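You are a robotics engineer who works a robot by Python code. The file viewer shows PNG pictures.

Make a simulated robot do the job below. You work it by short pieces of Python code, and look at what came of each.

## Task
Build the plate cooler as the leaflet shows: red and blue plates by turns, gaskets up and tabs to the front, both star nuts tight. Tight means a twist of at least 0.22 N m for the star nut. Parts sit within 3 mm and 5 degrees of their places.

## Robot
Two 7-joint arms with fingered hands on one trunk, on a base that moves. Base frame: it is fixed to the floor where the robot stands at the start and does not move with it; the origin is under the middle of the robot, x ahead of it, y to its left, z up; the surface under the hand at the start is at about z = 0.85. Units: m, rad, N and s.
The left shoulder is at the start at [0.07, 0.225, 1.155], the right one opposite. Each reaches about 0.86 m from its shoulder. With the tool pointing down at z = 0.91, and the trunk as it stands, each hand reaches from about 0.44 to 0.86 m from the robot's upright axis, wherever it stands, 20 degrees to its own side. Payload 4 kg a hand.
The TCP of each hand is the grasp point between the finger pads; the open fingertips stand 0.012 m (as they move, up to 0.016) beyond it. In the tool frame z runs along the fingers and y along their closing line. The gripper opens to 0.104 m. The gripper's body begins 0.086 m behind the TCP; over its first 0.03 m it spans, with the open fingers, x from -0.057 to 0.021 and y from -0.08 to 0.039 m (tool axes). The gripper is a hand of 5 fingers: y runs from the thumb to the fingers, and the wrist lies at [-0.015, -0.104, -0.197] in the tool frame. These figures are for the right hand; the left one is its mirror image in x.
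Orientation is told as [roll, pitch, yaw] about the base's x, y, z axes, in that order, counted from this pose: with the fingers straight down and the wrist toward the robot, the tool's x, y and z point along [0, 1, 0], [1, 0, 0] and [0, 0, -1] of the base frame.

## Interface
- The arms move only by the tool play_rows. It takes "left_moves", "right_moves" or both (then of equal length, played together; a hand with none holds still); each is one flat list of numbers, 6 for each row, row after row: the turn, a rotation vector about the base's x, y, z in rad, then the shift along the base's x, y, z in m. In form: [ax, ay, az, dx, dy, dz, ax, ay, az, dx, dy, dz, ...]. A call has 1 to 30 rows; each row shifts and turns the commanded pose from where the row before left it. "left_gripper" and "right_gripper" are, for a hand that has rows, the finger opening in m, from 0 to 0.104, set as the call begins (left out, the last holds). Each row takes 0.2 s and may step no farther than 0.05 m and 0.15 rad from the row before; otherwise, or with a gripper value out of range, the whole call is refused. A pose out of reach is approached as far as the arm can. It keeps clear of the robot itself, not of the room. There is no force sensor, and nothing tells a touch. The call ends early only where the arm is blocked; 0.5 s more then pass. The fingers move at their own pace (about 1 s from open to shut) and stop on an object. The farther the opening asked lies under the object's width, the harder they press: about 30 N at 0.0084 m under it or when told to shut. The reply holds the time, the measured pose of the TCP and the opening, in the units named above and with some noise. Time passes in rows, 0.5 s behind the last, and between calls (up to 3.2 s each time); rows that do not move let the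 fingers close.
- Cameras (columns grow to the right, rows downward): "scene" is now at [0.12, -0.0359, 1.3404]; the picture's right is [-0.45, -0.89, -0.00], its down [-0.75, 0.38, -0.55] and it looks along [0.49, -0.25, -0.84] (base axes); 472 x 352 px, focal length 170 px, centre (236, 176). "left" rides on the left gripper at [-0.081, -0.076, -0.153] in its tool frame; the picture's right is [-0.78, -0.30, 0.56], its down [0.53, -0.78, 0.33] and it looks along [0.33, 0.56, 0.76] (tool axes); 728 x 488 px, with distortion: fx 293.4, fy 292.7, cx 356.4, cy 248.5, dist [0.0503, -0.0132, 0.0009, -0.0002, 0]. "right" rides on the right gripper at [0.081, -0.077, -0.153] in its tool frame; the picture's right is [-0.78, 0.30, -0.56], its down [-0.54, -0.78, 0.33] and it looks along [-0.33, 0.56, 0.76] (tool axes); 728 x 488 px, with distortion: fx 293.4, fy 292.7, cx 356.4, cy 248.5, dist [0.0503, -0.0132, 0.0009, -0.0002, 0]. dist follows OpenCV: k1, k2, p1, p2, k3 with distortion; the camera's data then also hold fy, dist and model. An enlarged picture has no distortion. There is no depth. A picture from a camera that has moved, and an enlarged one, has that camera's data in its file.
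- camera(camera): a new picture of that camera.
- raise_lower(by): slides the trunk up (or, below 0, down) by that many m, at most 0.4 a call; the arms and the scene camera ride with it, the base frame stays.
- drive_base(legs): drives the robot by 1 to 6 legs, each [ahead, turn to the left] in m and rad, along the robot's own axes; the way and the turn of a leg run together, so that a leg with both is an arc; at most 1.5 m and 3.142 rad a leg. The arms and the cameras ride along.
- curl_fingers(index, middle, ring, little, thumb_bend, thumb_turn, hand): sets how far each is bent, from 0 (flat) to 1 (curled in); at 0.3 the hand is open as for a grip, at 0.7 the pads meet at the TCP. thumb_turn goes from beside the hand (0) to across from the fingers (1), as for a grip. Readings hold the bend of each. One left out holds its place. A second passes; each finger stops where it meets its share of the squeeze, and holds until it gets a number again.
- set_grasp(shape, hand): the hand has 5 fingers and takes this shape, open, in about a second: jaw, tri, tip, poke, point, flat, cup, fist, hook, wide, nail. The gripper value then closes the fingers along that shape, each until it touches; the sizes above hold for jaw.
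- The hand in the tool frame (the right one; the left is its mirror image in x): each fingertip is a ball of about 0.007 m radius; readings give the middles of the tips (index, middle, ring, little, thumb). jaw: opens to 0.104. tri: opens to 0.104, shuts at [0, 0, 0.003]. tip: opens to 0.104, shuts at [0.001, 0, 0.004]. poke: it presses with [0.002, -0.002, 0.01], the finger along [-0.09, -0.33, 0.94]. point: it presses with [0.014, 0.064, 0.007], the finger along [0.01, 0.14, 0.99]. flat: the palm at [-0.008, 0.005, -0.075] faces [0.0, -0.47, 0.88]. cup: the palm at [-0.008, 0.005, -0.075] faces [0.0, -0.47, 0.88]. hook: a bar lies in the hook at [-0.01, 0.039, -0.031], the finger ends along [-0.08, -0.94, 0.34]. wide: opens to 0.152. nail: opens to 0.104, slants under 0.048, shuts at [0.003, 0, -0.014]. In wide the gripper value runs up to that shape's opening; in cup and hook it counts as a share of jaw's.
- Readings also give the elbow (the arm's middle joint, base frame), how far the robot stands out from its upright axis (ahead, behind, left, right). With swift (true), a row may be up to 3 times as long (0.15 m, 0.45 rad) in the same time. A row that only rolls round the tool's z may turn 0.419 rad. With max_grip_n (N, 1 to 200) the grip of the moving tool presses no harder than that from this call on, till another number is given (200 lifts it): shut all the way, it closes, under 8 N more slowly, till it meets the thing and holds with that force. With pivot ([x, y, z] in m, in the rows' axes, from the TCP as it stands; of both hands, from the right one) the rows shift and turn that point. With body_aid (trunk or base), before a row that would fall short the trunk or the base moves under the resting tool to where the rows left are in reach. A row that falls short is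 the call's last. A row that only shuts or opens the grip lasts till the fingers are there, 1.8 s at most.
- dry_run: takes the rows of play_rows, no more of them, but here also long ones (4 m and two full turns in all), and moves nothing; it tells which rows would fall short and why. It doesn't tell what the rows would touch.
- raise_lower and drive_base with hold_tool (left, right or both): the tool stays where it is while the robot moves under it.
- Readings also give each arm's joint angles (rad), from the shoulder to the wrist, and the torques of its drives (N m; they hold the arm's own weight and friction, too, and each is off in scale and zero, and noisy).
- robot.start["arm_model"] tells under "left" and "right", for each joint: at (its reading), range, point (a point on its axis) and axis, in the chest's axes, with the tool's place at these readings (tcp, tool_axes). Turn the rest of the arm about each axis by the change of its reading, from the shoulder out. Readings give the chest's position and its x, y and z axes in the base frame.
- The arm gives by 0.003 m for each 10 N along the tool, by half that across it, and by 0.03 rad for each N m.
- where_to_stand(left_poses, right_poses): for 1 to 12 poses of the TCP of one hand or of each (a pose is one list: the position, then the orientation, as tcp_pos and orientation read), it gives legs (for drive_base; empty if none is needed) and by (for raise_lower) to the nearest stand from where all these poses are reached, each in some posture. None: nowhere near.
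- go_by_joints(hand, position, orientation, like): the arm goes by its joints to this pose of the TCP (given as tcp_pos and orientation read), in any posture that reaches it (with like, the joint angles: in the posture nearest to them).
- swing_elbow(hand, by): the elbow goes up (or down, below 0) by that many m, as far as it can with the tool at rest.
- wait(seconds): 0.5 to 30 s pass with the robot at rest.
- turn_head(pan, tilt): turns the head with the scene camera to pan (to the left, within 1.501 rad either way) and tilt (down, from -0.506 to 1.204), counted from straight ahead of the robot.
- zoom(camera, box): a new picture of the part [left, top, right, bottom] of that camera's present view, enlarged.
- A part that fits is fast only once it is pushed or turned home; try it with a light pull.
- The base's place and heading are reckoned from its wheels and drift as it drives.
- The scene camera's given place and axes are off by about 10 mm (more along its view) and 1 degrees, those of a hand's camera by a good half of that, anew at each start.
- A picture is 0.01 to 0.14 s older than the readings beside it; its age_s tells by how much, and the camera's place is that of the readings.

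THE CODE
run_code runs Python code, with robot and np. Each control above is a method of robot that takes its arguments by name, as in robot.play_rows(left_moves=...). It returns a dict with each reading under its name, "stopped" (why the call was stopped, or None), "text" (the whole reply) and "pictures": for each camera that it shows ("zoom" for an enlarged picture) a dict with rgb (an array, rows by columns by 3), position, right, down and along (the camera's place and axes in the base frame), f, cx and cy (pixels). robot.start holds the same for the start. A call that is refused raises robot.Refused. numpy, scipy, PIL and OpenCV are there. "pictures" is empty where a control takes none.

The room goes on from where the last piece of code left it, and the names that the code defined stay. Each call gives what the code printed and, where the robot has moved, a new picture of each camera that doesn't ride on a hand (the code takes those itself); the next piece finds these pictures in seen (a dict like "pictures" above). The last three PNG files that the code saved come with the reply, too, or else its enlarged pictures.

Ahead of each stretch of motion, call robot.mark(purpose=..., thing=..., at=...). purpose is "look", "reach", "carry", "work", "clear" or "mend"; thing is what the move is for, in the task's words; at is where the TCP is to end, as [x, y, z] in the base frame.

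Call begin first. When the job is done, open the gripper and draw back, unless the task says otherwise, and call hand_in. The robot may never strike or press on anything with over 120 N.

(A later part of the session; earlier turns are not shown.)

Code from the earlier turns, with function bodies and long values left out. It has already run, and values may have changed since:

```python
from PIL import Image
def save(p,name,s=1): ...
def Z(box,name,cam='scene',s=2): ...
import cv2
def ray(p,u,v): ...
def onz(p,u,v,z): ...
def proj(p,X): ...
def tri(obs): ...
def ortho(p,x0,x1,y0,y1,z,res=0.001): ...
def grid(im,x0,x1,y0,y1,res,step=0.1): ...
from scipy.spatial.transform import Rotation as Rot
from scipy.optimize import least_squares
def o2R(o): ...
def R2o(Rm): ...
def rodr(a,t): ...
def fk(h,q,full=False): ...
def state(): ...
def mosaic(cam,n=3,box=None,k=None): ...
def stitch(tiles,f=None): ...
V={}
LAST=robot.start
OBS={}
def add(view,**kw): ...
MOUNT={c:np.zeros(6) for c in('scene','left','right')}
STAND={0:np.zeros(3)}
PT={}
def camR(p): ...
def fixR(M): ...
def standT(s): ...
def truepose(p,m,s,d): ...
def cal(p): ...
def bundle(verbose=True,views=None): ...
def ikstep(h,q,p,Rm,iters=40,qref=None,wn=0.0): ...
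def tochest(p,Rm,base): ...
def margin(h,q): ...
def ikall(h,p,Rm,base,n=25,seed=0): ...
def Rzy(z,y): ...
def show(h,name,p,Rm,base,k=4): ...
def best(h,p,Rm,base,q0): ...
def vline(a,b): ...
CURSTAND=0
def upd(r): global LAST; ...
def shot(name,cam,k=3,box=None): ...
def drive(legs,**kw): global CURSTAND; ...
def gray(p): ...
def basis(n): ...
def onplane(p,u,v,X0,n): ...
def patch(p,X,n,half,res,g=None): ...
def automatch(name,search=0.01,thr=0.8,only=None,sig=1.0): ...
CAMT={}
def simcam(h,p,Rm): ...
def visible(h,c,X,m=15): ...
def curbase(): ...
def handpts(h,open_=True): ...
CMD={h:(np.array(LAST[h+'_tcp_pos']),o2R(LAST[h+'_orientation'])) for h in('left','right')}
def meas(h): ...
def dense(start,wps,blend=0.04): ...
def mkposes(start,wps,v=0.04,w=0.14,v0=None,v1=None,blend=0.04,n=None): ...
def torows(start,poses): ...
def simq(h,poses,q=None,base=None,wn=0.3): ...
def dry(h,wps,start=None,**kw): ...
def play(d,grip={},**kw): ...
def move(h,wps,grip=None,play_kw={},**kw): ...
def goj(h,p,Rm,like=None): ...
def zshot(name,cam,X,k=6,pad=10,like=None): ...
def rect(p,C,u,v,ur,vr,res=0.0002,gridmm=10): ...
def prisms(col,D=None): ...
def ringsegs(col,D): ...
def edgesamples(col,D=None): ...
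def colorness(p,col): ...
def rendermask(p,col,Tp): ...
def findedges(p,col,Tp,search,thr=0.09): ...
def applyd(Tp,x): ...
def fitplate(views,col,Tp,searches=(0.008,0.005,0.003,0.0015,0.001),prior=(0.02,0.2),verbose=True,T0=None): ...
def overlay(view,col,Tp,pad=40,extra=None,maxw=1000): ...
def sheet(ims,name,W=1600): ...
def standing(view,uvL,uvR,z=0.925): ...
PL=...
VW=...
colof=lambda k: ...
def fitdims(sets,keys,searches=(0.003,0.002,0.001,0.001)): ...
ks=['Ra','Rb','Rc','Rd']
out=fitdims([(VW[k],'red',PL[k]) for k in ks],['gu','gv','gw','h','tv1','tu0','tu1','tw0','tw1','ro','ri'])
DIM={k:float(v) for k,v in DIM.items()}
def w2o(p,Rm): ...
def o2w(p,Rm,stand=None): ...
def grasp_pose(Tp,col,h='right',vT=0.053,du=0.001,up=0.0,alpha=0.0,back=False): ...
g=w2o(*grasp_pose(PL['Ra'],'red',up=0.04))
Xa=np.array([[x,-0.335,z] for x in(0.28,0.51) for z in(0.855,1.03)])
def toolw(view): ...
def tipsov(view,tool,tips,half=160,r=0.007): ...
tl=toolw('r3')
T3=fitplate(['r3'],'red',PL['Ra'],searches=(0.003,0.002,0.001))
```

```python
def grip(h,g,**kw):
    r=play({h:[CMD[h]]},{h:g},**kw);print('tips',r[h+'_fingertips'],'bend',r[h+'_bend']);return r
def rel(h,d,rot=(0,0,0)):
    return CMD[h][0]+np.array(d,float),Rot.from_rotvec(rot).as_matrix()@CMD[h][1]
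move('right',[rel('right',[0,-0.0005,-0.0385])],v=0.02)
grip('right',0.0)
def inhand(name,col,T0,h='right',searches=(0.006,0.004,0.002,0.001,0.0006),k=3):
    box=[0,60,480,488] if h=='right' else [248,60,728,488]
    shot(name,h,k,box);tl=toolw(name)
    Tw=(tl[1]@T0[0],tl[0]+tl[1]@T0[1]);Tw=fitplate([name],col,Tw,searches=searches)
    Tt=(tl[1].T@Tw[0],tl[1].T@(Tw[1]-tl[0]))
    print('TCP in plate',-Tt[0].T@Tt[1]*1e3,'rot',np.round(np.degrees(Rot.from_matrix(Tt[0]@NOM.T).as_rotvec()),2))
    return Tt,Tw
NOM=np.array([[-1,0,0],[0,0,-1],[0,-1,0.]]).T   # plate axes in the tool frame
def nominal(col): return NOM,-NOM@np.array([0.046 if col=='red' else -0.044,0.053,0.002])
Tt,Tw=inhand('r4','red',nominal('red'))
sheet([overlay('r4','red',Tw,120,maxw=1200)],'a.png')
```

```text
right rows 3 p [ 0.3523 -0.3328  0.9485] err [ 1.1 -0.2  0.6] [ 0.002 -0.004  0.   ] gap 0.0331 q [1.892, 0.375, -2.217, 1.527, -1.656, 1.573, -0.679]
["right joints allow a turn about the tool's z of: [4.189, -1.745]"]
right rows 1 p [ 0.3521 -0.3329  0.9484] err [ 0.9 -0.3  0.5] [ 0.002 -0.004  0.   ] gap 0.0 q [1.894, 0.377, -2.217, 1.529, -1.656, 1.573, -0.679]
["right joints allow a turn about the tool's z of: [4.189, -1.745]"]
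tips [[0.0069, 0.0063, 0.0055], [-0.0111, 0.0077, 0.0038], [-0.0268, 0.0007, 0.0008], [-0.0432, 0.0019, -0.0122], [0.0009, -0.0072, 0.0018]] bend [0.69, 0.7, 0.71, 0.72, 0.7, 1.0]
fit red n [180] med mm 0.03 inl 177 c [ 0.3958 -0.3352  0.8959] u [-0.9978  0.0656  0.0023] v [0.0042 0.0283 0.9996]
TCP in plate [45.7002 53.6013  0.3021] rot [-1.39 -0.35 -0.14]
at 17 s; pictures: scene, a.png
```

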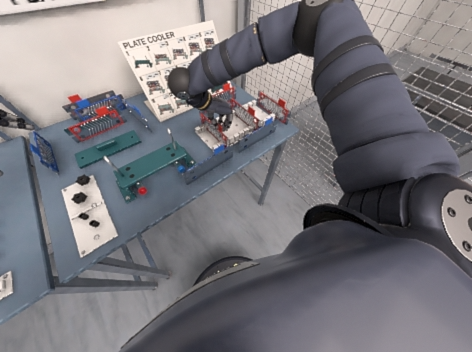

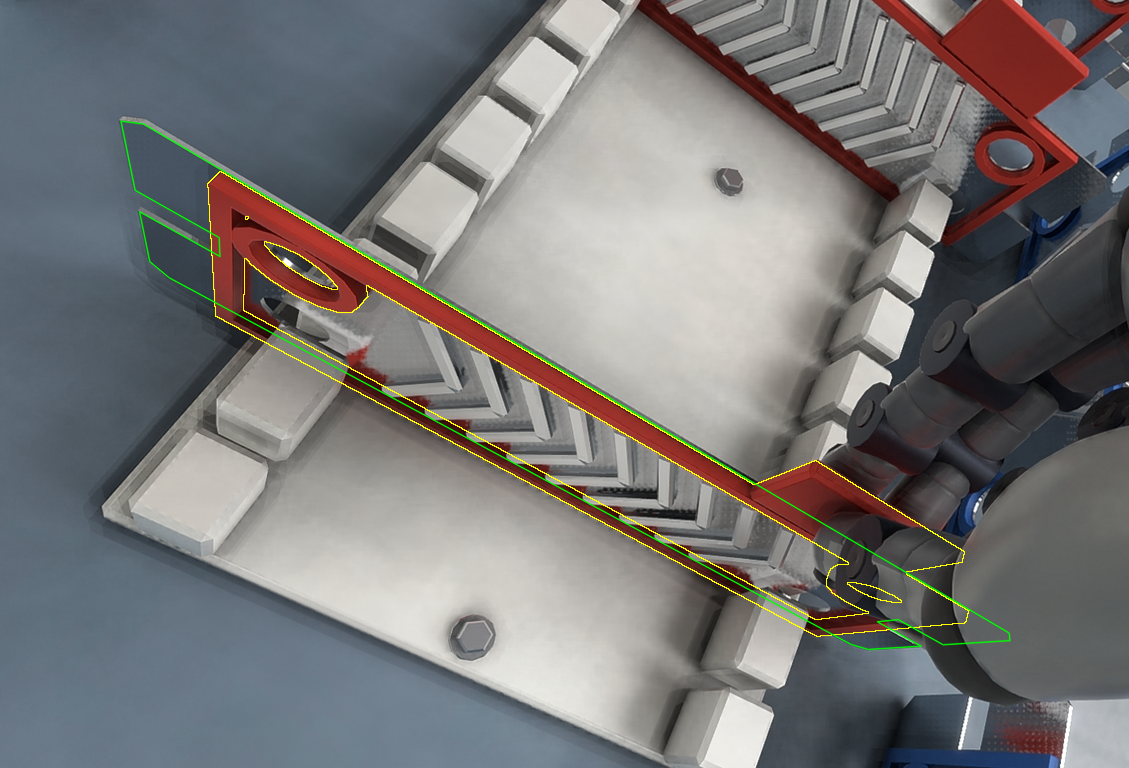

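```python
RODL,RODR=PT['rodL'].copy(),PT['rodR'].copy()
def seat(z,tilt=0.0):
    """plate pose on the rods; tilt>0 lowers the rear edge"""
    u=RODL-RODR;u[2]=0;u/=np.linalg.norm(u);w=np.array([0,0,1.]);v=np.cross(w,u)
    c=(RODL+RODR)/2;return Rot.from_rotvec(u*tilt).as_matrix()@np.stack([u,v,w],1),np.array([c[0],c[1],z])
def tool_for(Tp,Tt):
    Rt=Tp[0]@Tt[0].T;return Tp[1]-Rt@Tt[1],Rt
print(seat(1.03),seat(1.03,0.2)[0][:,1])
tgt=w2o(*tool_for(seat(1.03),Tt));print(tgt[0],R2o(tgt[1]))
robot.mark(purpose='carry',thing='red plate 1',at=tgt[0].tolist())
move('right',[rel('right',[0,0,0.09])],v=0.035,v0=0.008,v1=0.025)
print(LAST['right_fingertips'])
Tt,Tw=inhand('r5','red',Tt,searches=(0.012,0.008,0.004,0.002,0.001,0.0006))
sheet([overlay('r5','red',Tw,120,maxw=1200)],'a.png')
```

```text
(array([[ 0.0688, -0.9976,  0.    ],
       [ 0.9976,  0.0688,  0.    ],
       [ 0.    ,  0.    ,  1.    ]]), array([ 0.3936, -0.0648,  1.03  ])) [-0.9777  0.0674  0.1987]
[ 0.3456 -0.0164  1.0303] [-3.0352  1.5464  0.0311]
right rows 4 p [ 0.3509 -0.3316  1.0388] err [-0.3  1.   0.9] [ 0.002 -0.002  0.   ] gap 0.0 q [2.04, 0.407, -2.147, 1.536, -1.573, 1.7, -0.78]
["right joints allow a turn about the tool's z of: [4.014, -1.92]"]
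[[0.006, 0.0064, 0.0054], [-0.0099, 0.0078, 0.004], [-0.0263, -0.0001, 0.0014], [-0.042, 0.0025, -0.0127], [0.0008, -0.0054, 0.0014]]
fit red n [202] med mm 0.04 inl 199 c [ 0.3918 -0.3303  0.9829] u [-0.993   0.0971  0.0673] v [ 0.0573 -0.1025  0.9931]
TCP in plate [46.3335 53.4173  1.3662] rot [ 5.89 -3.97  1.84]
at 18 s; pictures: scene, a.png
```

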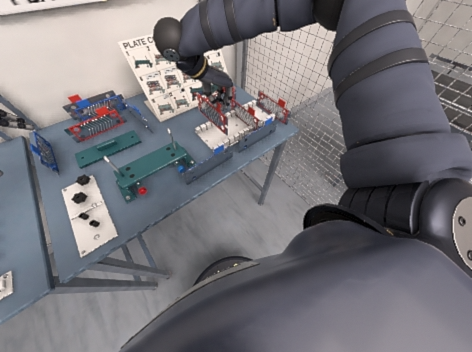

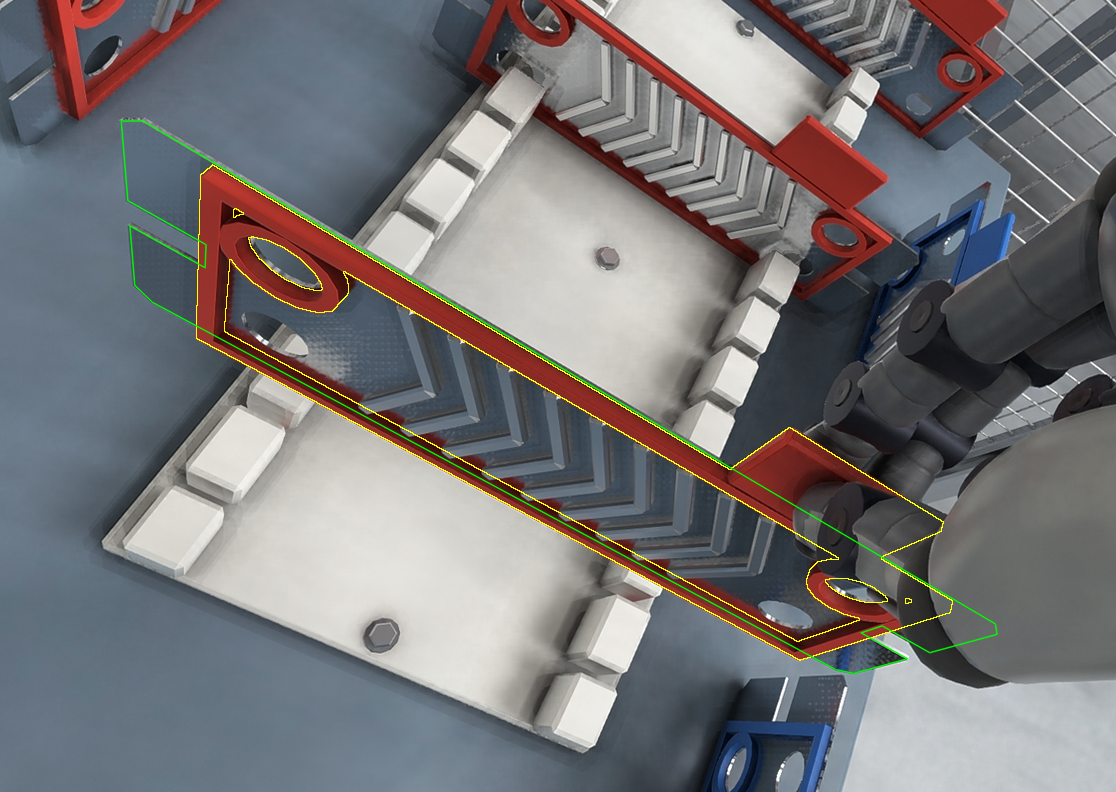

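```python
def boxT(c,half,yaw=-0.067): return (Rot.from_rotvec([0,0,yaw]).as_matrix(),np.array(c,float),np.array(half,float))
def platebox(k):
    Rm,t=PL[k];sg=1 if k[0]=='R' else -1
    return [(Rm,t+Rm@[0,0,0.002],np.array([.105,.036,.002])),(Rm,t+Rm@[sg*.045,.049,0.002],np.array([.02,.013,.002]))]
GONE=set()
def obstacles(skip=()):
    O={}
    for k in PL:
        if k not in GONE and k not in skip:O[k],O[k+'t']=platebox(k)
    O['rodL']=boxT([RODL[0],RODL[1],0.963],[.004,.004,.047]);O['rodR']=boxT([RODR[0],RODR[1],0.963],[.004,.004,.047])
    c=(RODL+RODR)/2;O['base']=boxT([c[0],c[1],0.884],[.042,.115,.032]);O['table']=boxT([0.565,-0.19,0.83],[.335,.47,.0225])
    O['rack']=boxT([0.386,-0.456,0.868],[.075,.175,.016]);O['capR']=boxT([0.337,0.012,0.875],[.025,.011,.011]);O['capB']=boxT([0.327,-0.133,0.875],[.025,.011,.011])
    a,b,c_=PT['lBL'],PT['lTL'],PT['lTR'];e1=(c_-b)/np.linalg.norm(c_-b);e2=b-a;L2=np.linalg.norm(e2);e2=e2-e1*(e2@e1);e2/=np.linalg.norm(e2)
    O['leaf']=(np.stack([e1,e2,np.cross(e1,e2)],1),(a+c_)/2,np.array([np.linalg.norm(c_-b)/2,L2/2,.003]))
    O['wall']=boxT([1.025,-0.2,1.0],[.1,2,1]);O['fence']=boxT([0.3,-0.94,1.0],[2,.1,1])
    return {k:v for k,v in O.items() if k not in skip}
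def sdist(P,O,r=0):
    out={}
    for k,(Rm,c,hf) in O.items():
        q=np.abs((P-c)@Rm)-hf;out[k]=float((np.linalg.norm(np.maximum(q,0),axis=1)+np.minimum(q.max(1),0)-r).min())
    return out
def handballs(h,gap=0.0):
    g=gap/2+0.007;B=[]
    def cap(a,b,r,n=4):
        for t in np.linspace(0,1,n):B.append(list(np.array(a)*(1-t)+np.array(b)*t)+[r])
    for x,z in((.006,.004),(-.011,.004),(-.027,0),(-.043,-.012)):
        cap([x,g,z],[x,g*0.85+0.02,z-0.035],.008);cap([x,g*0.85+0.02,z-0.035],[x*1.1,0.028,-0.085],.011)
    cap([0,-g,.003],[0,-g*0.8-0.02,-.04],.009);cap([0,-g*0.8-0.02,-.04],[0,-.05,-.09],.016)
    for x in(-.035,0):cap([x,0.015,-.1],[x,-.055,-.12],.025)
    cap([-.015,-.06,-.14],[-.015,-.104,-.197],.046);cap([.04,-.077,-.153],[.081,-.077,-.153],.025)
    B=np.array(B)
    if h=='left':B[:,0]*=-1
    return B
PLP=np.array([[u,v,0.002] for u in np.linspace(-.105,.105,22) for v in np.linspace(-.036,.036,8)])
def armballs(h,q,base):
    _,_,pts,_=fk(h,q,True);Rz=Rot.from_rotvec([0,0,base[2]]).as_matrix();pts=pts@Rz.T+[base[0],base[1],base[3]]
    return np.array([list(pts[3]*(1-t)+pts[5]*t)+[0.05] for t in np.linspace(0,1,7)]+[list(pts[1]*(1-t)+pts[3]*t)+[0.06] for t in np.linspace(0.3,1,5)])
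def check(h,poses,Tt=None,gap=0.0,skip=(),q=None,base=None,ret=False,quiet=False):
    O=obstacles(skip);B=handballs(h,gap);base=base or curbase();qs=simq(h,poses,q,base);worst={}
    oh='left' if h=='right' else 'right';Bo=handballs(oh,LAST[oh+'_finger_gap']);po,Ro=CMD[oh];Bo=np.vstack([np.c_[Bo[:,:3]@Ro.T+po,Bo[:,3]],armballs(oh,LAST[oh+'_joint angles'],curbase())])
    for i,((p,Rm),(q_,e)) in enumerate(zip(poses,qs)):
        pw,Rw_=o2w(p,Rm);sets={'hand':np.c_[B[:,:3]@Rw_.T+pw,B[:,3]],'arm':armballs(h,q_,base)}
        if Tt is not None:
            P=(PLP@Tt[0].T+Tt[1])@Rw_.T+pw;sets['plate']=np.c_[P,np.full(len(P),0.002)]
        for n,S_ in sets.items():
            d=sdist(S_[:,:3],O,S_[:,3])
            if base==curbase():d['other']=float((np.linalg.norm(S_[:,None,:3]-Bo[None,:,:3],axis=2)-S_[:,None,3]-Bo[None,:,3]).min())
            for k,v in d.items():
                if v<worst.get((n,k),(9,0))[0]:worst[(n,k)]=(v,i)
    if not quiet:
        print('rows',len(poses),'near:',[(n,k,round(v*1e3),i) for (n,k),(v,i) in sorted(worst.items(),key=lambda kv:kv[1][0]) if v<0.05][:9])
        print('  ik err max %.4f'%max(e for _,e in qs),'margin %.2f'%min(margin(h,q_) for q_,_ in qs),'q end',np.round(qs[-1][0],2))
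    if ret:return worst,qs
    return qs[-1][0]
GONE.add('Ra')
tgt=w2o(*tool_for(seat(1.05),Tt))
def midpose(a,b,t,dp=(0,0,0)):
    return a[0]+t*(b[0]-a[0])+np.array(dp),Rot.from_rotvec(t*Rot.from_matrix(b[1]@a[1].T).as_rotvec()).as_matrix()@a[1]
m=midpose(CMD['right'],tgt,0.5,(0,-0.04,0.065))
wps=[m,tgt];ps=mkposes(CMD['right'],wps,blend=0.2,w=0.12)
check('right',ps,Tt);dry('right',wps,blend=0.2,w=0.12)
```

```text
rows 20 near: [('plate', 'rodR', 16, 8), ('plate', 'Bat', 26, 0), ('plate', 'Ba', 38, 0), ('plate', 'rodL', 39, 17)]
  ik err max 0.0000 margin 0.30 q end [ 1.88 -0.05 -1.87  1.94 -2.17  1.48  1.98]
every row is in reach
right fingertips at the last pose, as now bent (base frame): [[0.349, -0.023, 1.045], [0.35, -0.007, 1.044], [0.35, 0.011, 1.051], [0.339, 0.027, 1.049], [0.348, -0.017, 1.057]]
at 18 s; pictures: scene
```

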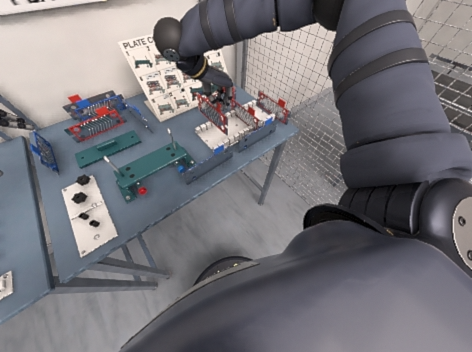

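```python
m=midpose(CMD['right'],tgt,0.5,(-0.01,-0.05,0.095))
wps=[m,tgt];ps=mkposes(CMD['right'],wps,blend=0.2,w=0.12)
check('right',ps,Tt)
play({'right':ps})
print(LAST['right_fingertips'])
Tt,Tw=inhand('r6','red',Tt,searches=(0.012,0.008,0.004,0.002,0.001,0.0006))
Xc=np.array([[x,y,z] for x in(0.33,0.44) for y in(-0.18,0.05) for z in(0.91,1.06)])
zshot('l6','left',Xc,k=4,like='l2');zshot('s6','scene',Xc,like='s1')
for n in('r6','l6','s6'): save(V[n],n+'.png')
```

```text
rows 20 near: [('plate', 'Bat', 27, 0), ('plate', 'Ba', 40, 0), ('plate', 'rodR', 40, 19), ('plate', 'rodL', 40, 19)]
  ik err max 0.0000 margin 0.29 q end [ 1.89 -0.05 -1.87  1.94 -2.17  1.47  1.98]
right rows 20 p [ 0.3462 -0.0166  1.0507] err [ 0.3 -0.8 -0.7] [ 0.004 -0.    -0.002] gap 0.0 q [1.936, -0.066, -1.908, 1.943, -2.138, 1.428, 2.018]
["right joints allow a turn about the tool's z of: [0.873, -0.524]"]
[[0.0059, 0.0067, 0.0049], [-0.0107, 0.0063, 0.0042], [-0.0263, -0.0001, 0.0014], [-0.042, 0.0025, -0.0127], [0.0008, -0.0054, 0.0014]]
fit red n [196] med mm 0.05 inl 193 c [ 0.3931 -0.0654  1.045 ] u [0.0845 0.9944 0.0635] v [-0.9959  0.0822  0.0372]
TCP in plate [46.513  53.7192  1.3825] rot [ 3.73 -3.36  5.24]
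at 22 s; pictures: scene, r6.png, l6.png, s6.png
```

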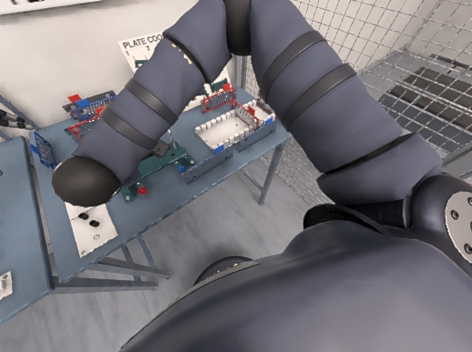

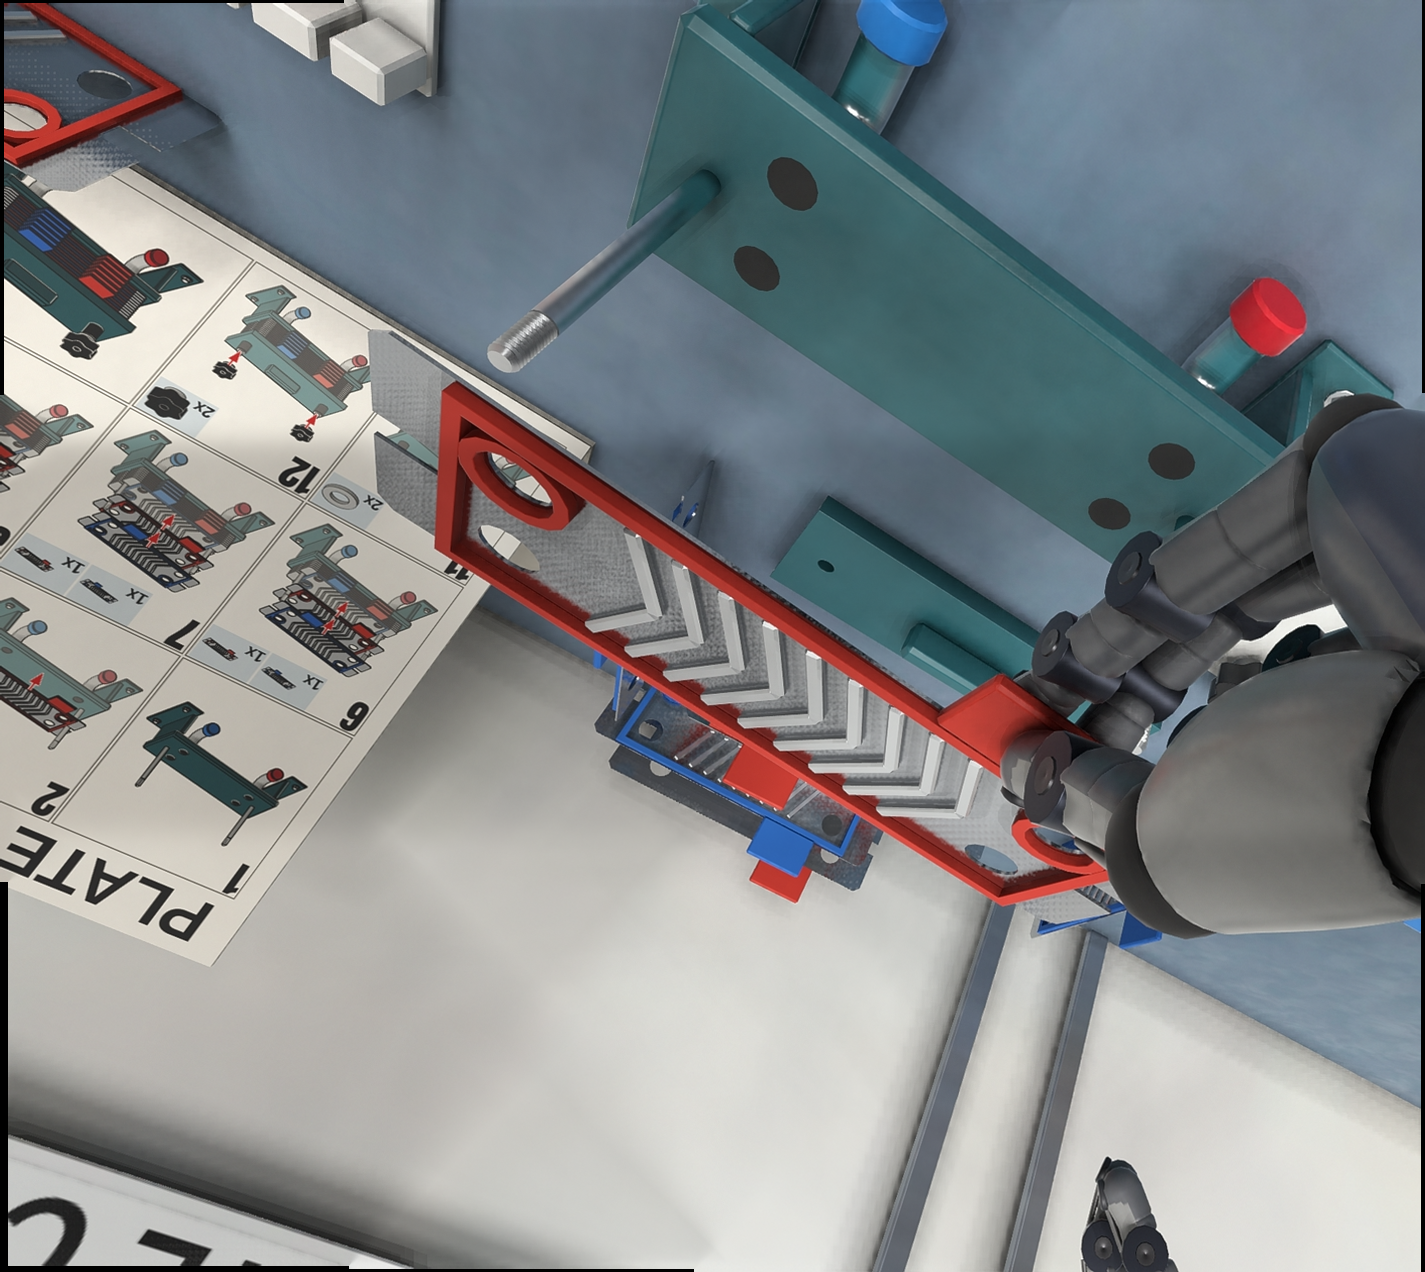

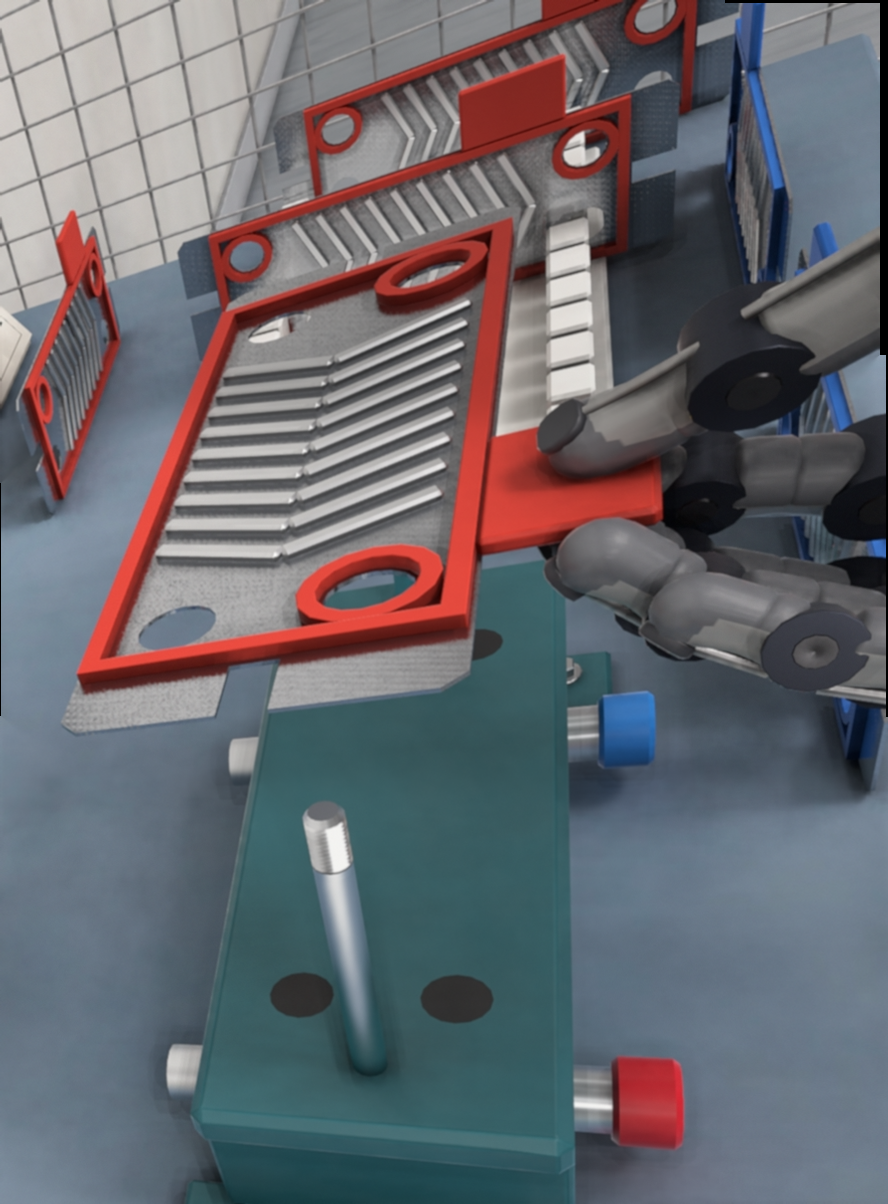

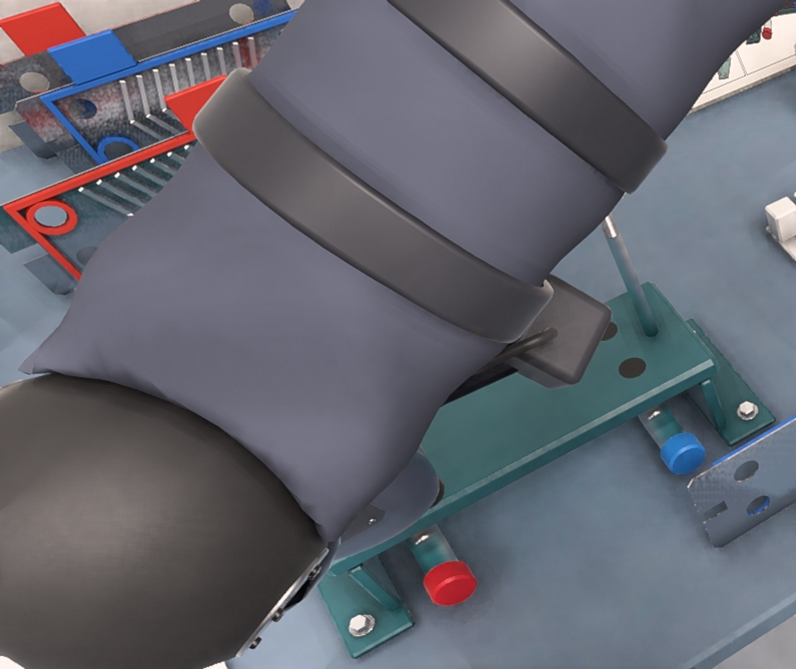

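```python
add('r6',pRF=(792,183),pRR=(757,268),pLF=(1171,461),pLR=(1109,513),rodR=(501,358),cvHR=(825,566),cvRR=(774,578))
add('l6',pLR=(301,994),pLF=(457,998),rodL=(324,812))
add('r4',rk1=(0,0));OBS.pop(('r4','rk1'))
shot('l6w','left',3,[240,0,728,400]);V['l6w']['d']=V['l2']['d'].copy()
bundle(False)
for v in('r6','l6w','l6'): print(v,automatch(v,0.004))
bundle()
```

```text
r6 29
l6w 73
l6 2
iters 3 cost 50.795813403406235 nobs 612
scene [-0.0016  0.0102 -0.005  -0.0028  0.0257  0.0011] sd [0.0012 0.0011 0.0018 0.0017 0.0016 0.002 ]
left [-0.0034  0.0007  0.0116  0.0058 -0.0145  0.0031] sd [0.0008 0.0008 0.0014 0.0013 0.0012 0.0018]
right [-0.0022 -0.0017  0.0064  0.0011  0.0005 -0.0086] sd [0.0009 0.0008 0.0012 0.0013 0.0013 0.0016]
stand 1 [-0.0004 -0.0001  0.0002] [0.0007 0.001  0.0011]
l0 41 med 0.15 d [-0.0002  0.0002  0.0006 -0.0013 -0.0015 -0.0005] []
l1 71 med 0.17 d [-0.0001  0.0008  0.     -0.0002  0.0002  0.0011] []
l2 82 med 0.08 d [-0.     -0.0004 -0.0003  0.0007  0.0004 -0.    ] []
l6 3 med 0.41 d [ 0.0002 -0.0002  0.      0.0005  0.0005 -0.0005] []
l6w 73 med 0.10 d [ 0.0001 -0.0003 -0.0002  0.0004  0.0002 -0.0001] []
r0 79 med 0.10 d [ 0.0007  0.0002 -0.0005 -0.0008  0.002   0.0006] []
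r1 56 med 0.10 d [-0.0002  0.0005  0.0004 -0.0018 -0.     -0.0014] []
r2 15 med 0.45 d [-0.0003 -0.     -0.0007  0.0014 -0.0017 -0.0019] []
r3 3 med 0.52 d [-0.0001 -0.0003 -0.      0.0003  0.      0.0005] []
r6 31 med 0.23 d [-0.0002 -0.0004  0.0009  0.001  -0.0002  0.0021] [('cvRR', np.float64(5.0))]
s0 91 med 0.10 d [ 0.0001 -0.      0.     -0.0001  0.0002  0.0001] []
s1 67 med 0.11 d [-0.0001  0.0001 -0.      0.0001 -0.     -0.0001] []
lBL [ 0.6371 -0.2125  0.854 ] [0.0012 0.0008 0.0014]
lTL [ 0.7872 -0.2226  1.1136] [0.0015 0.0009 0.0012]
lTR [ 0.7574 -0.6394  1.1141] [0.0017 0.0014 0.0013]
cvHR [ 0.6164 -0.0738  0.8614] [0.0009 0.0008 0.001 ]
cvRR [ 0.6538 -0.0978  0.8603] [0.0011 0.0009 0.0012]
bRF [ 0.3459 -0.1882  0.856 ] [0.0011 0.0009 0.001 ]
pRR [ 0.407  -0.1405  0.9143] [0.001  0.0008 0.0009]
pRF [ 0.371  -0.1386  0.914 ] [0.001  0.0008 0.0009]
pLR [0.4166 0.0027 0.9143] [0.0011 0.0009 0.0009]
rodR [ 0.3875 -0.1617  1.0079] [0.001  0.0008 0.0009]
rk1 [ 0.3988 -0.2965  0.857 ] [0.001  0.0008 0.0011]
rk2 [ 0.3885 -0.458   0.8565] [0.001  0.001  0.0012]
rk3 [ 0.3783 -0.6199  0.8564] [0.0012 0.0012 0.0014]
nut2 [0.4541 0.1701 0.8749] [0.0014 0.0013 0.0015]
lFoot [ 0.8253 -0.225   0.8543] [0.0035 0.0011 0.003 ]
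bRR [ 0.4256 -0.1936  0.8569] [0.001  0.0008 0.0013]
lBR [ 0.6079 -0.628   0.8575] [0.0015 0.0016 0.0023]
bLF [0.3614 0.0569 0.8568] [0.0012 0.001  0.0012]
cvHL [0.6316 0.1132 0.8612] [0.0086 0.0023 0.0069]
pLF [0.3803 0.005  0.9144] [0.0011 0.0009 0.0009]
rodL [0.3996 0.0258 1.0075] [0.0011 0.0009 0.001 ]
nut1 [0.5175 0.1406 0.8744] [0.0014 0.001  0.0015]
tr1 [0.5331 0.2035 0.8543] [0.0063 0.0032 0.0064]
tr2 [0.2831 0.2194 0.8549] [0.0023 0.0022 0.0038]
at 22 s; pictures: 259_zoom.png, 260_zoom.png, 261_zoom.png
```

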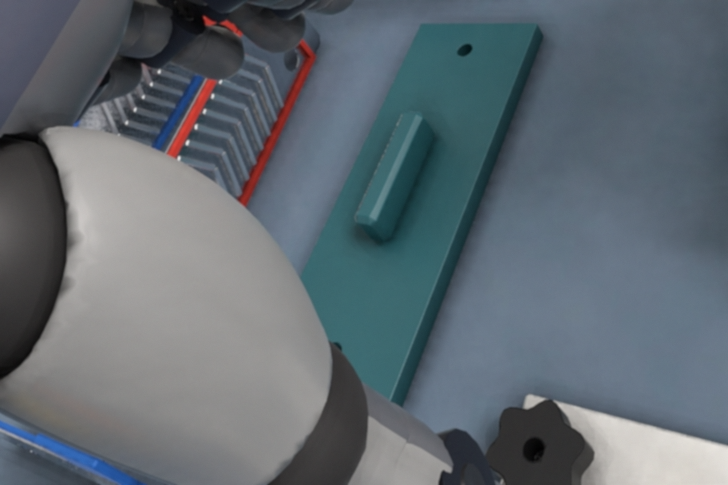

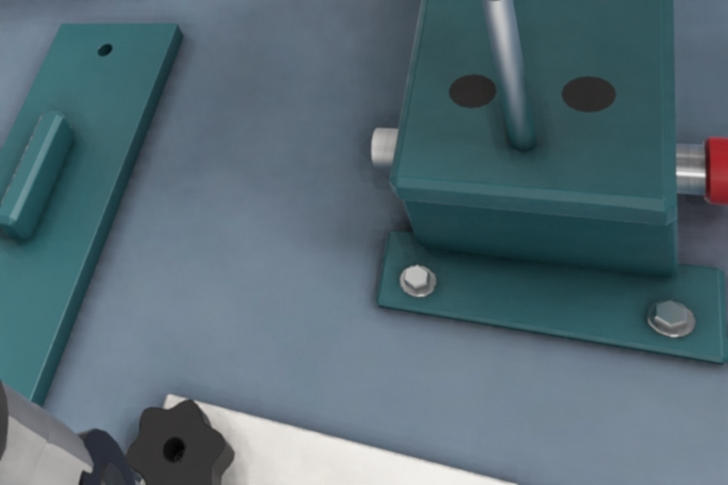

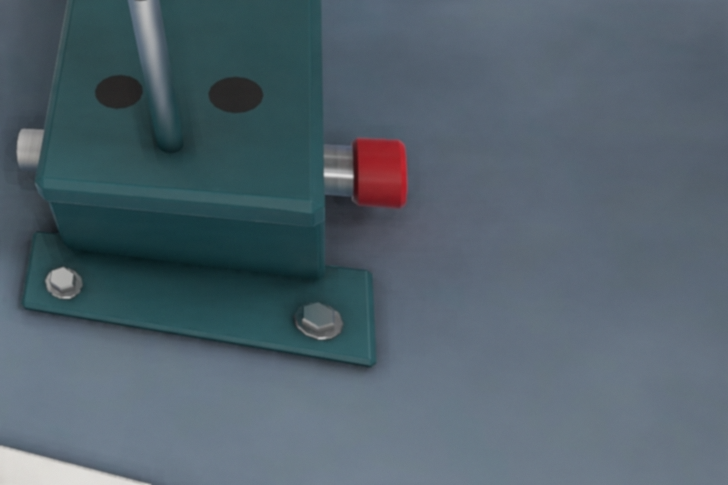

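```python
OBS.pop(('r6','cvRR'))
def localize(name,search=0.004,sp=(0.0015,0.004),verbose=True):
    p=V[name]
    for s in(search,0.002):
        automatch(name,s)
        ks=[k[1] for k in OBS if k[0]==name and k[1] in PT]
        if not ks:print(name,'no marks');return 0
        X=np.array([PT[k] for k in ks]);uv=np.array([OBS[(name,k)] for k in ks])
        def res(d):
            Rc,t=truepose(p,MOUNT[p['cam']],STAND[p['stand']],d);C=(X-t)@Rc
            return np.concatenate([((C[:,:2]/C[:,2:]*p['f']+[p['cx'],p['cy']]-uv[:,:2])/(0.6*uv[:,2:])).ravel(),d[:3]/sp[0],d[3:]/sp[1]])
        def rho(z):
            r=np.array([np.log1p(z),1/(1+z),-1/(1+z)**2]);r[0,-6:]=z[-6:];r[1,-6:]=1;r[2,-6:]=0;return r
        o=least_squares(res,p['d'],loss=rho,x_scale=1e-3);p['d']=o.x
    e=np.linalg.norm(o.fun[:-6].reshape(-1,2),axis=1)*0.6
    if verbose:print(name,'marks',len(ks),'near',[k for k in ks if k[:2]!='_L'],'med px %.2f'%np.median(e),'d',np.round(p['d']*1e3,1))
    return len(ks)
def refresh():
    global RODL,RODR
    RODL,RODR=PT['rodL'].copy(),PT['rodR'].copy()
refresh()
def rodlines():
    t=np.linspace(0,2*np.pi,24);out=[]
    for r_ in(RODL,RODR):
        out.append(r_+np.c_[0.003*np.cos(t),0.003*np.sin(t),0*t]);out.append(np.array([r_,[r_[0],r_[1],0.914]]))
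    return out
def slots(Tw):
    S0=seat(0);out=[]
    for nm,uu,r_ in(('L',0.094,RODL),('R',-0.094,RODR)):
        P=Tw[1]+Tw[0]@[uu,0,0];d=P-r_;out.append('%s du %.2f dv %.2f dz %.1f'%(nm,d@S0[0][:,0]*1e3,d@S0[0][:,1]*1e3,d[2]*1e3))
    print(' | '.join(out),'| tilt deg %.1f'%np.degrees(np.arcsin(Tw[0][2,1])))
def shift_to(h,Tw,Tdes,cmd=None):
    p,Rm=o2w(*(cmd or CMD[h]));dR=Tdes[0]@Tw[0].T;return w2o(Tdes[1]+dR@(p-Tw[1]),dR@Rm)
for vs in(['r6'],['l6w'],['r6','l6w']):
    Tw=fitplate(vs,'red',Tw,searches=(0.004,0.002,0.001,0.0006));slots(Tw)
move('right',[shift_to('right',Tw,seat(RODL[2]+0.007))],v=0.02)
def measure(n,col,Tw,h='right',show=True):
    a,b=('r%s'%n,'l%s'%n)
    shot(a,'right',3,[0,60,480,400] if h=='right' else [0,0,488,400]);shot(b,'left',3,[280,20,728,360] if h=='right' else [248,60,728,400])
    localize(a);localize(b)
    for vs in([a],[b],[a,b]):
        T_=fitplate(vs,col,Tw,searches=(0.004,0.002,0.001,0.0006),verbose=len(vs)>1);slots(T_)
    if show:sheet([overlay(a,col,T_,90,rodlines(),maxw=900),overlay(b,col,T_,90,rodlines(),maxw=700)],'a.png',1700)
    return T_
Tw=measure(7,'red',seat(RODL[2]+0.007))
```

```text
fit red n [196] med mm 0.05 inl 193 c [ 0.3999 -0.0655  1.0417] u [0.0892 0.9942 0.0605] v [-0.9954  0.0869  0.0395]
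L du 2.73 dv -8.51 dz 39.9 | R du 2.96 dv -3.78 dz 28.2 | tilt deg 2.3
fit red n [228] med mm 0.14 inl 196 c [ 0.3989 -0.0654  1.0415] u [0.0871 0.994  0.0657] v [-0.9953  0.084   0.0489]
L du 2.75 dv -7.32 dz 40.1 | R du 3.04 dv -2.98 dz 27.4 | tilt deg 2.8
fit red n [189, 229] med mm 0.17 inl 308 c [ 0.3988 -0.0655  1.0418] u [0.0876 0.9942 0.062 ] v [-0.995   0.0843  0.0533]
L du 2.65 dv -7.31 dz 40.1 | R du 2.90 dv -2.88 dz 28.1 | tilt deg 3.1
right rows 3 p [ 0.3389 -0.0202  1.0188] err [-0.3 -1.2  0.6] [0.003 0.003 0.002] gap 0.0 q [1.756, -0.059, -1.911, 1.969, -2.337, 1.576, 1.977]
["right joints allow a turn about the tool's z of: [0.873, -0.698]"]
r7 marks 27 near ['pRR', 'pRF', 'cvHR'] med px 0.17 d [ 0.3 -0.5 -0.8  0.5  0.3  0. ]
l7 marks 73 near ['pLR', 'pLF', 'cvHR'] med px 0.07 d [-0.1 -0.5 -0.8  0.7  0.2  0. ]
L du 0.00 dv -0.10 dz 7.7 | R du -0.16 dv -1.27 dz 8.4 | tilt deg -1.0
L du -0.64 dv 0.97 dz 7.7 | R du -0.81 dv -0.21 dz 7.9 | tilt deg -0.2
fit red n [196, 270] med mm 0.15 inl 344 c [ 0.3931 -0.0678  1.0161] u [ 0.0559  0.9984 -0.0034] v [-0.9983  0.0559 -0.0136]
L du 0.17 dv 1.20 dz 8.3 | R du 0.01 dv -0.36 dz 8.6 | tilt deg -0.8
at 23 s; pictures: scene, a.png
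```

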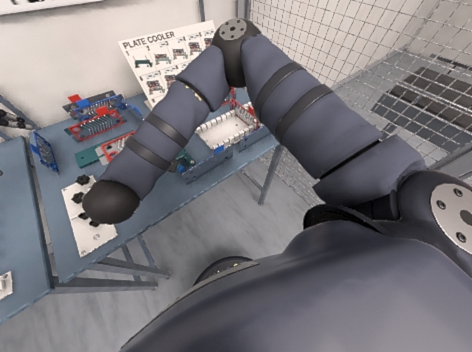

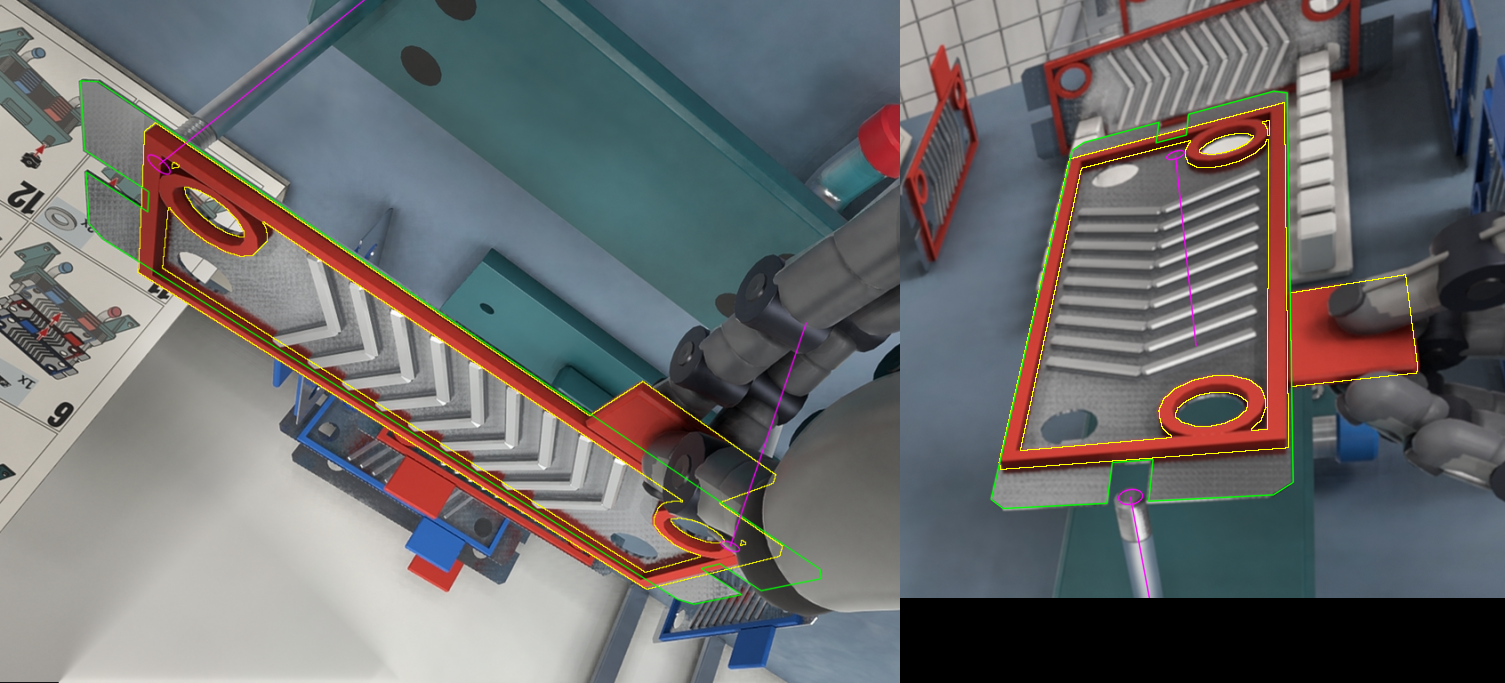

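```python
T6=fitplate(['r6','l6w'],'red',(Tw[0],Tw[1]+[0.005,0.002,0.026]),searches=(0.01,0.006,0.004,0.002,0.001))
out=fitdims([(['r7','l7'],'red',Tw),(['r6','l6w'],'red',T6)],['gu','gv','gw','h','tv1','tu0','tu1','ro','ri'],searches=(0.001,0.0006,0.0006))
DIM={k:float(v) for k,v in DIM.items()}
for vs in(['r7'],['l7'],['r7','l7']):
    T_=fitplate(vs,'red',out[0],searches=(0.001,0.0006));slots(T_)
Tw=T_
Image.fromarray(np.zeros((4,4,3),np.uint8)).save('a.png')
```

```text
fit red n [195, 233] med mm 0.18 inl 310 c [ 0.3988 -0.0655  1.0418] u [0.0876 0.9942 0.0617] v [-0.995   0.0844  0.0531]
{'gu': np.float64(88.04), 'gv': np.float64(34.9), 'gw': np.float64(4.19), 'h': np.float64(4.03), 's': 1.0, 'tu0': np.float64(24.87), 'tu1': np.float64(64.96), 'tv1': np.float64(61.6), 'tw0': 0.89, 'tw1': 3.25, 'ro': np.float64(12.31), 'ri': np.float64(8.76)} 0.11065083339835191
{'gu': np.float64(87.97), 'gv': np.float64(34.86), 'gw': np.float64(4.19), 'h': np.float64(4.04), 's': 1.0, 'tu0': np.float64(24.89), 'tu1': np.float64(64.99), 'tv1': np.float64(61.55), 'tw0': 0.89, 'tw1': 3.25, 'ro': np.float64(12.29), 'ri': np.float64(8.77)} 0.09848786359769764
{'gu': np.float64(87.96), 'gv': np.float64(34.85), 'gw': np.float64(4.19), 'h': np.float64(4.04), 's': 1.0, 'tu0': np.float64(24.89), 'tu1': np.float64(64.98), 'tv1': np.float64(61.54), 'tw0': 0.89, 'tw1': 3.25, 'ro': np.float64(12.29), 'ri': np.float64(8.77)} 0.10008004910542813
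fit red n [195] med mm 0.06 inl 195 c [ 0.3933 -0.0681  1.0161] u [ 0.062   0.9981 -0.0065] v [-0.9979  0.0619 -0.017 ]
L du -0.05 dv 0.42 dz 8.0 | R du -0.21 dv -0.00 dz 8.8 | tilt deg -1.0
fit red n [272] med mm 0.07 inl 248 c [ 0.3929 -0.0673  1.0166] u [ 0.059   0.9983 -0.0013] v [-0.9982  0.059  -0.0107]
L du 0.67 dv 1.14 dz 8.9 | R du 0.50 dv 0.16 dz 8.8 | tilt deg -0.6
fit red n [196, 272] med mm 0.10 inl 433 c [ 0.3929 -0.068   1.0162] u [ 0.0591  0.9982 -0.0045] v [-0.9981  0.059  -0.0153]
L du -0.03 dv 1.10 dz 8.3 | R du -0.20 dv 0.13 dz 8.8 | tilt deg -0.9
at 23 s; pictures: none, as the robot has not moved
```

```python
a=shift_to('right',Tw,seat(RODL[2]+0.004));b=shift_to('right',Tw,seat(RODL[2]-0.016))
move('right',[a,b],v=0.006,v0=0.004,v1=0.006,blend=0.002)
Tw=measure(8,'red',seat(RODL[2]-0.015))
```

```text
right rows 4 p [ 0.34   -0.0189  0.9946] err [-0.1 -0.3  0.1] [-0.001  0.002 -0.003] gap 0.0 q [1.607, -0.044, -1.874, 1.936, -2.442, 1.639, 1.911]
["right joints allow a turn about the tool's z of: [0.698, -0.873]"]
r8 marks 26 near ['pRR', 'pRF'] med px 0.17 d [-0.6 -0.9  0.5 -0.2 -0.4 -0.5]
l8 marks 73 near ['pLR', 'pLF', 'cvHR'] med px 0.06 d [ 0.2 -0.3 -0.1  0.4  0.4  0.1]
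L du 0.50 dv -1.35 dz -17.7 | R du 0.34 dv 0.03 dz -16.6 | tilt deg -0.1
L du 2.14 dv -0.61 dz -15.8 | R du 1.96 dv -0.44 dz -16.1 | tilt deg 0.4
fit red n [202, 268] med mm 0.12 inl 426 c [ 0.3942 -0.0678  0.9906] u [ 0.0662  0.9978 -0.0043] v [-0.9978  0.0662 -0.0022]
L du 0.31 dv -0.85 dz -17.3 | R du 0.14 dv -0.48 dz -16.9 | tilt deg -0.1
at 25 s; pictures: scene, a.png
```

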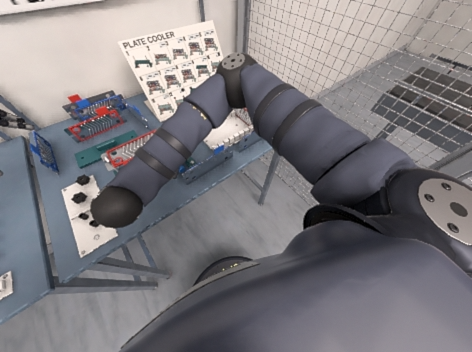

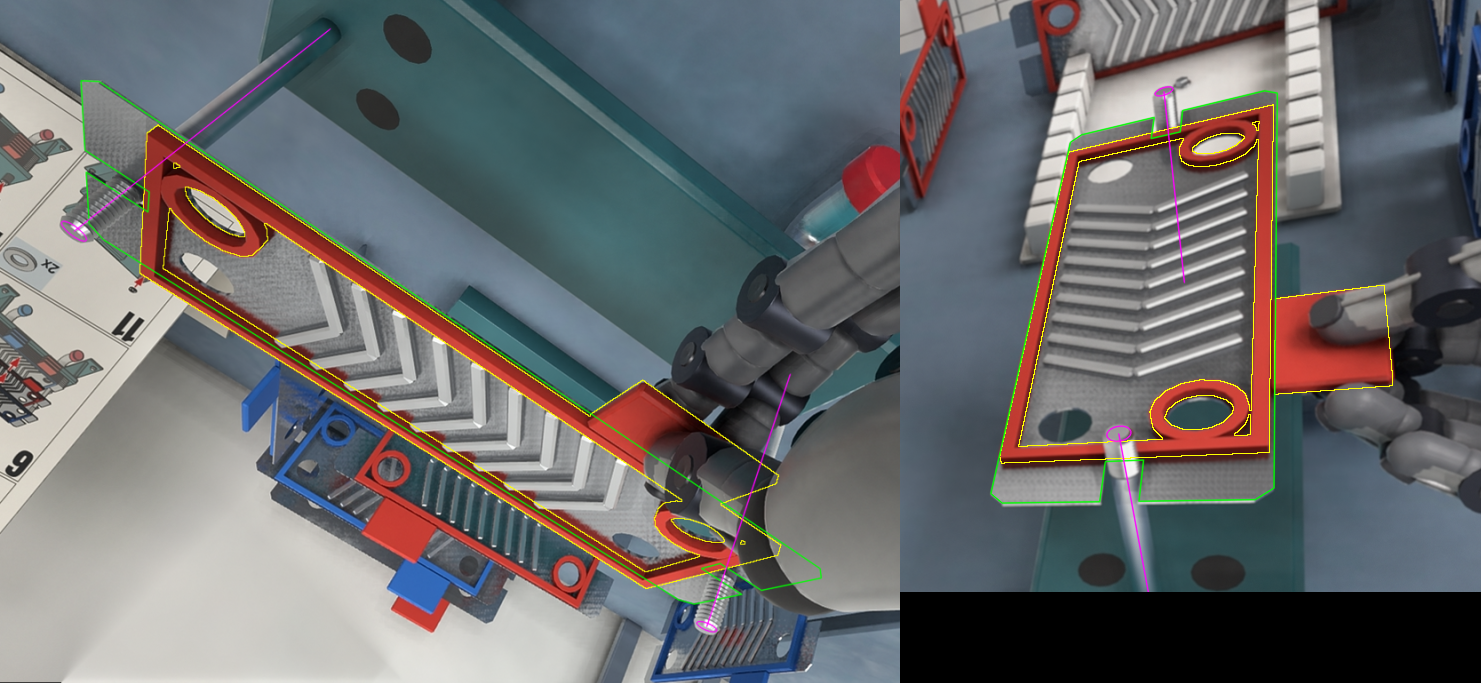

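```python
ZB=0.9143
tilt=np.radians(7)
a=shift_to('right',Tw,seat(0.95,tilt*0.5));b=shift_to('right',Tw,seat(ZB+0.0015+0.036*np.sin(tilt),tilt))
ps=mkposes(CMD['right'],[a,b],v=0.018,v0=0.008,v1=0.004)
for k in PL: PL[k]=fitplate(VW[k],colof(k),PL[k],searches=(0.004,0.002,0.001),verbose=False)
check('right',ps,None,gap=0.004)
play({'right':ps})
Tw=measure(9,'red',seat(ZB+0.0015+0.036*np.sin(tilt),tilt))
```

```text
rows 5 near: [('hand', 'base', 5, 4), ('hand', 'capR', 13, 4), ('hand', 'table', 45, 4), ('hand', 'rodL', 47, 0)]
  ik err max 0.0000 margin 0.32 q end [ 1.6  -0.08 -2.    1.85 -2.37  1.47  1.95]
right rows 5 p [ 0.3408 -0.0186  0.9313] err [ 0.5  0.4 -0.1] [ 0.003  0.001 -0.   ] gap 0.0 q [1.457, -0.023, -1.883, 1.852, -2.475, 1.574, 1.836]
["right joints allow a turn about the tool's z of: [0.698, -0.873]"]
r9 marks 8 near ['cvHL', 'cvHR'] med px 0.13 d [ 0.3  0.5 -0.6 -0.4 -0.9 -0.6]
l9 marks 73 near ['pRR', 'pLR', 'cvHR'] med px 0.08 d [ 0.1 -0.4 -0.8  0.4  0.2 -0.1]
L du 0.68 dv -0.60 dz -85.2 | R du 0.54 dv -0.40 dz -88.7 | tilt deg 6.6
L du 5.58 dv 0.54 dz -79.6 | R du 5.49 dv 0.38 dz -85.4 | tilt deg 6.7
fit red n [202, 264] med mm 0.25 inl 286 c [ 0.3933 -0.067   0.9212] u [0.065  0.9978 0.0162] v [-0.9914  0.0627  0.1151]
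L du 1.01 dv 0.20 dz -84.8 | R du 0.86 dv 0.36 dz -88.2 | tilt deg 6.6
at 26 s; pictures: scene, a.png
```

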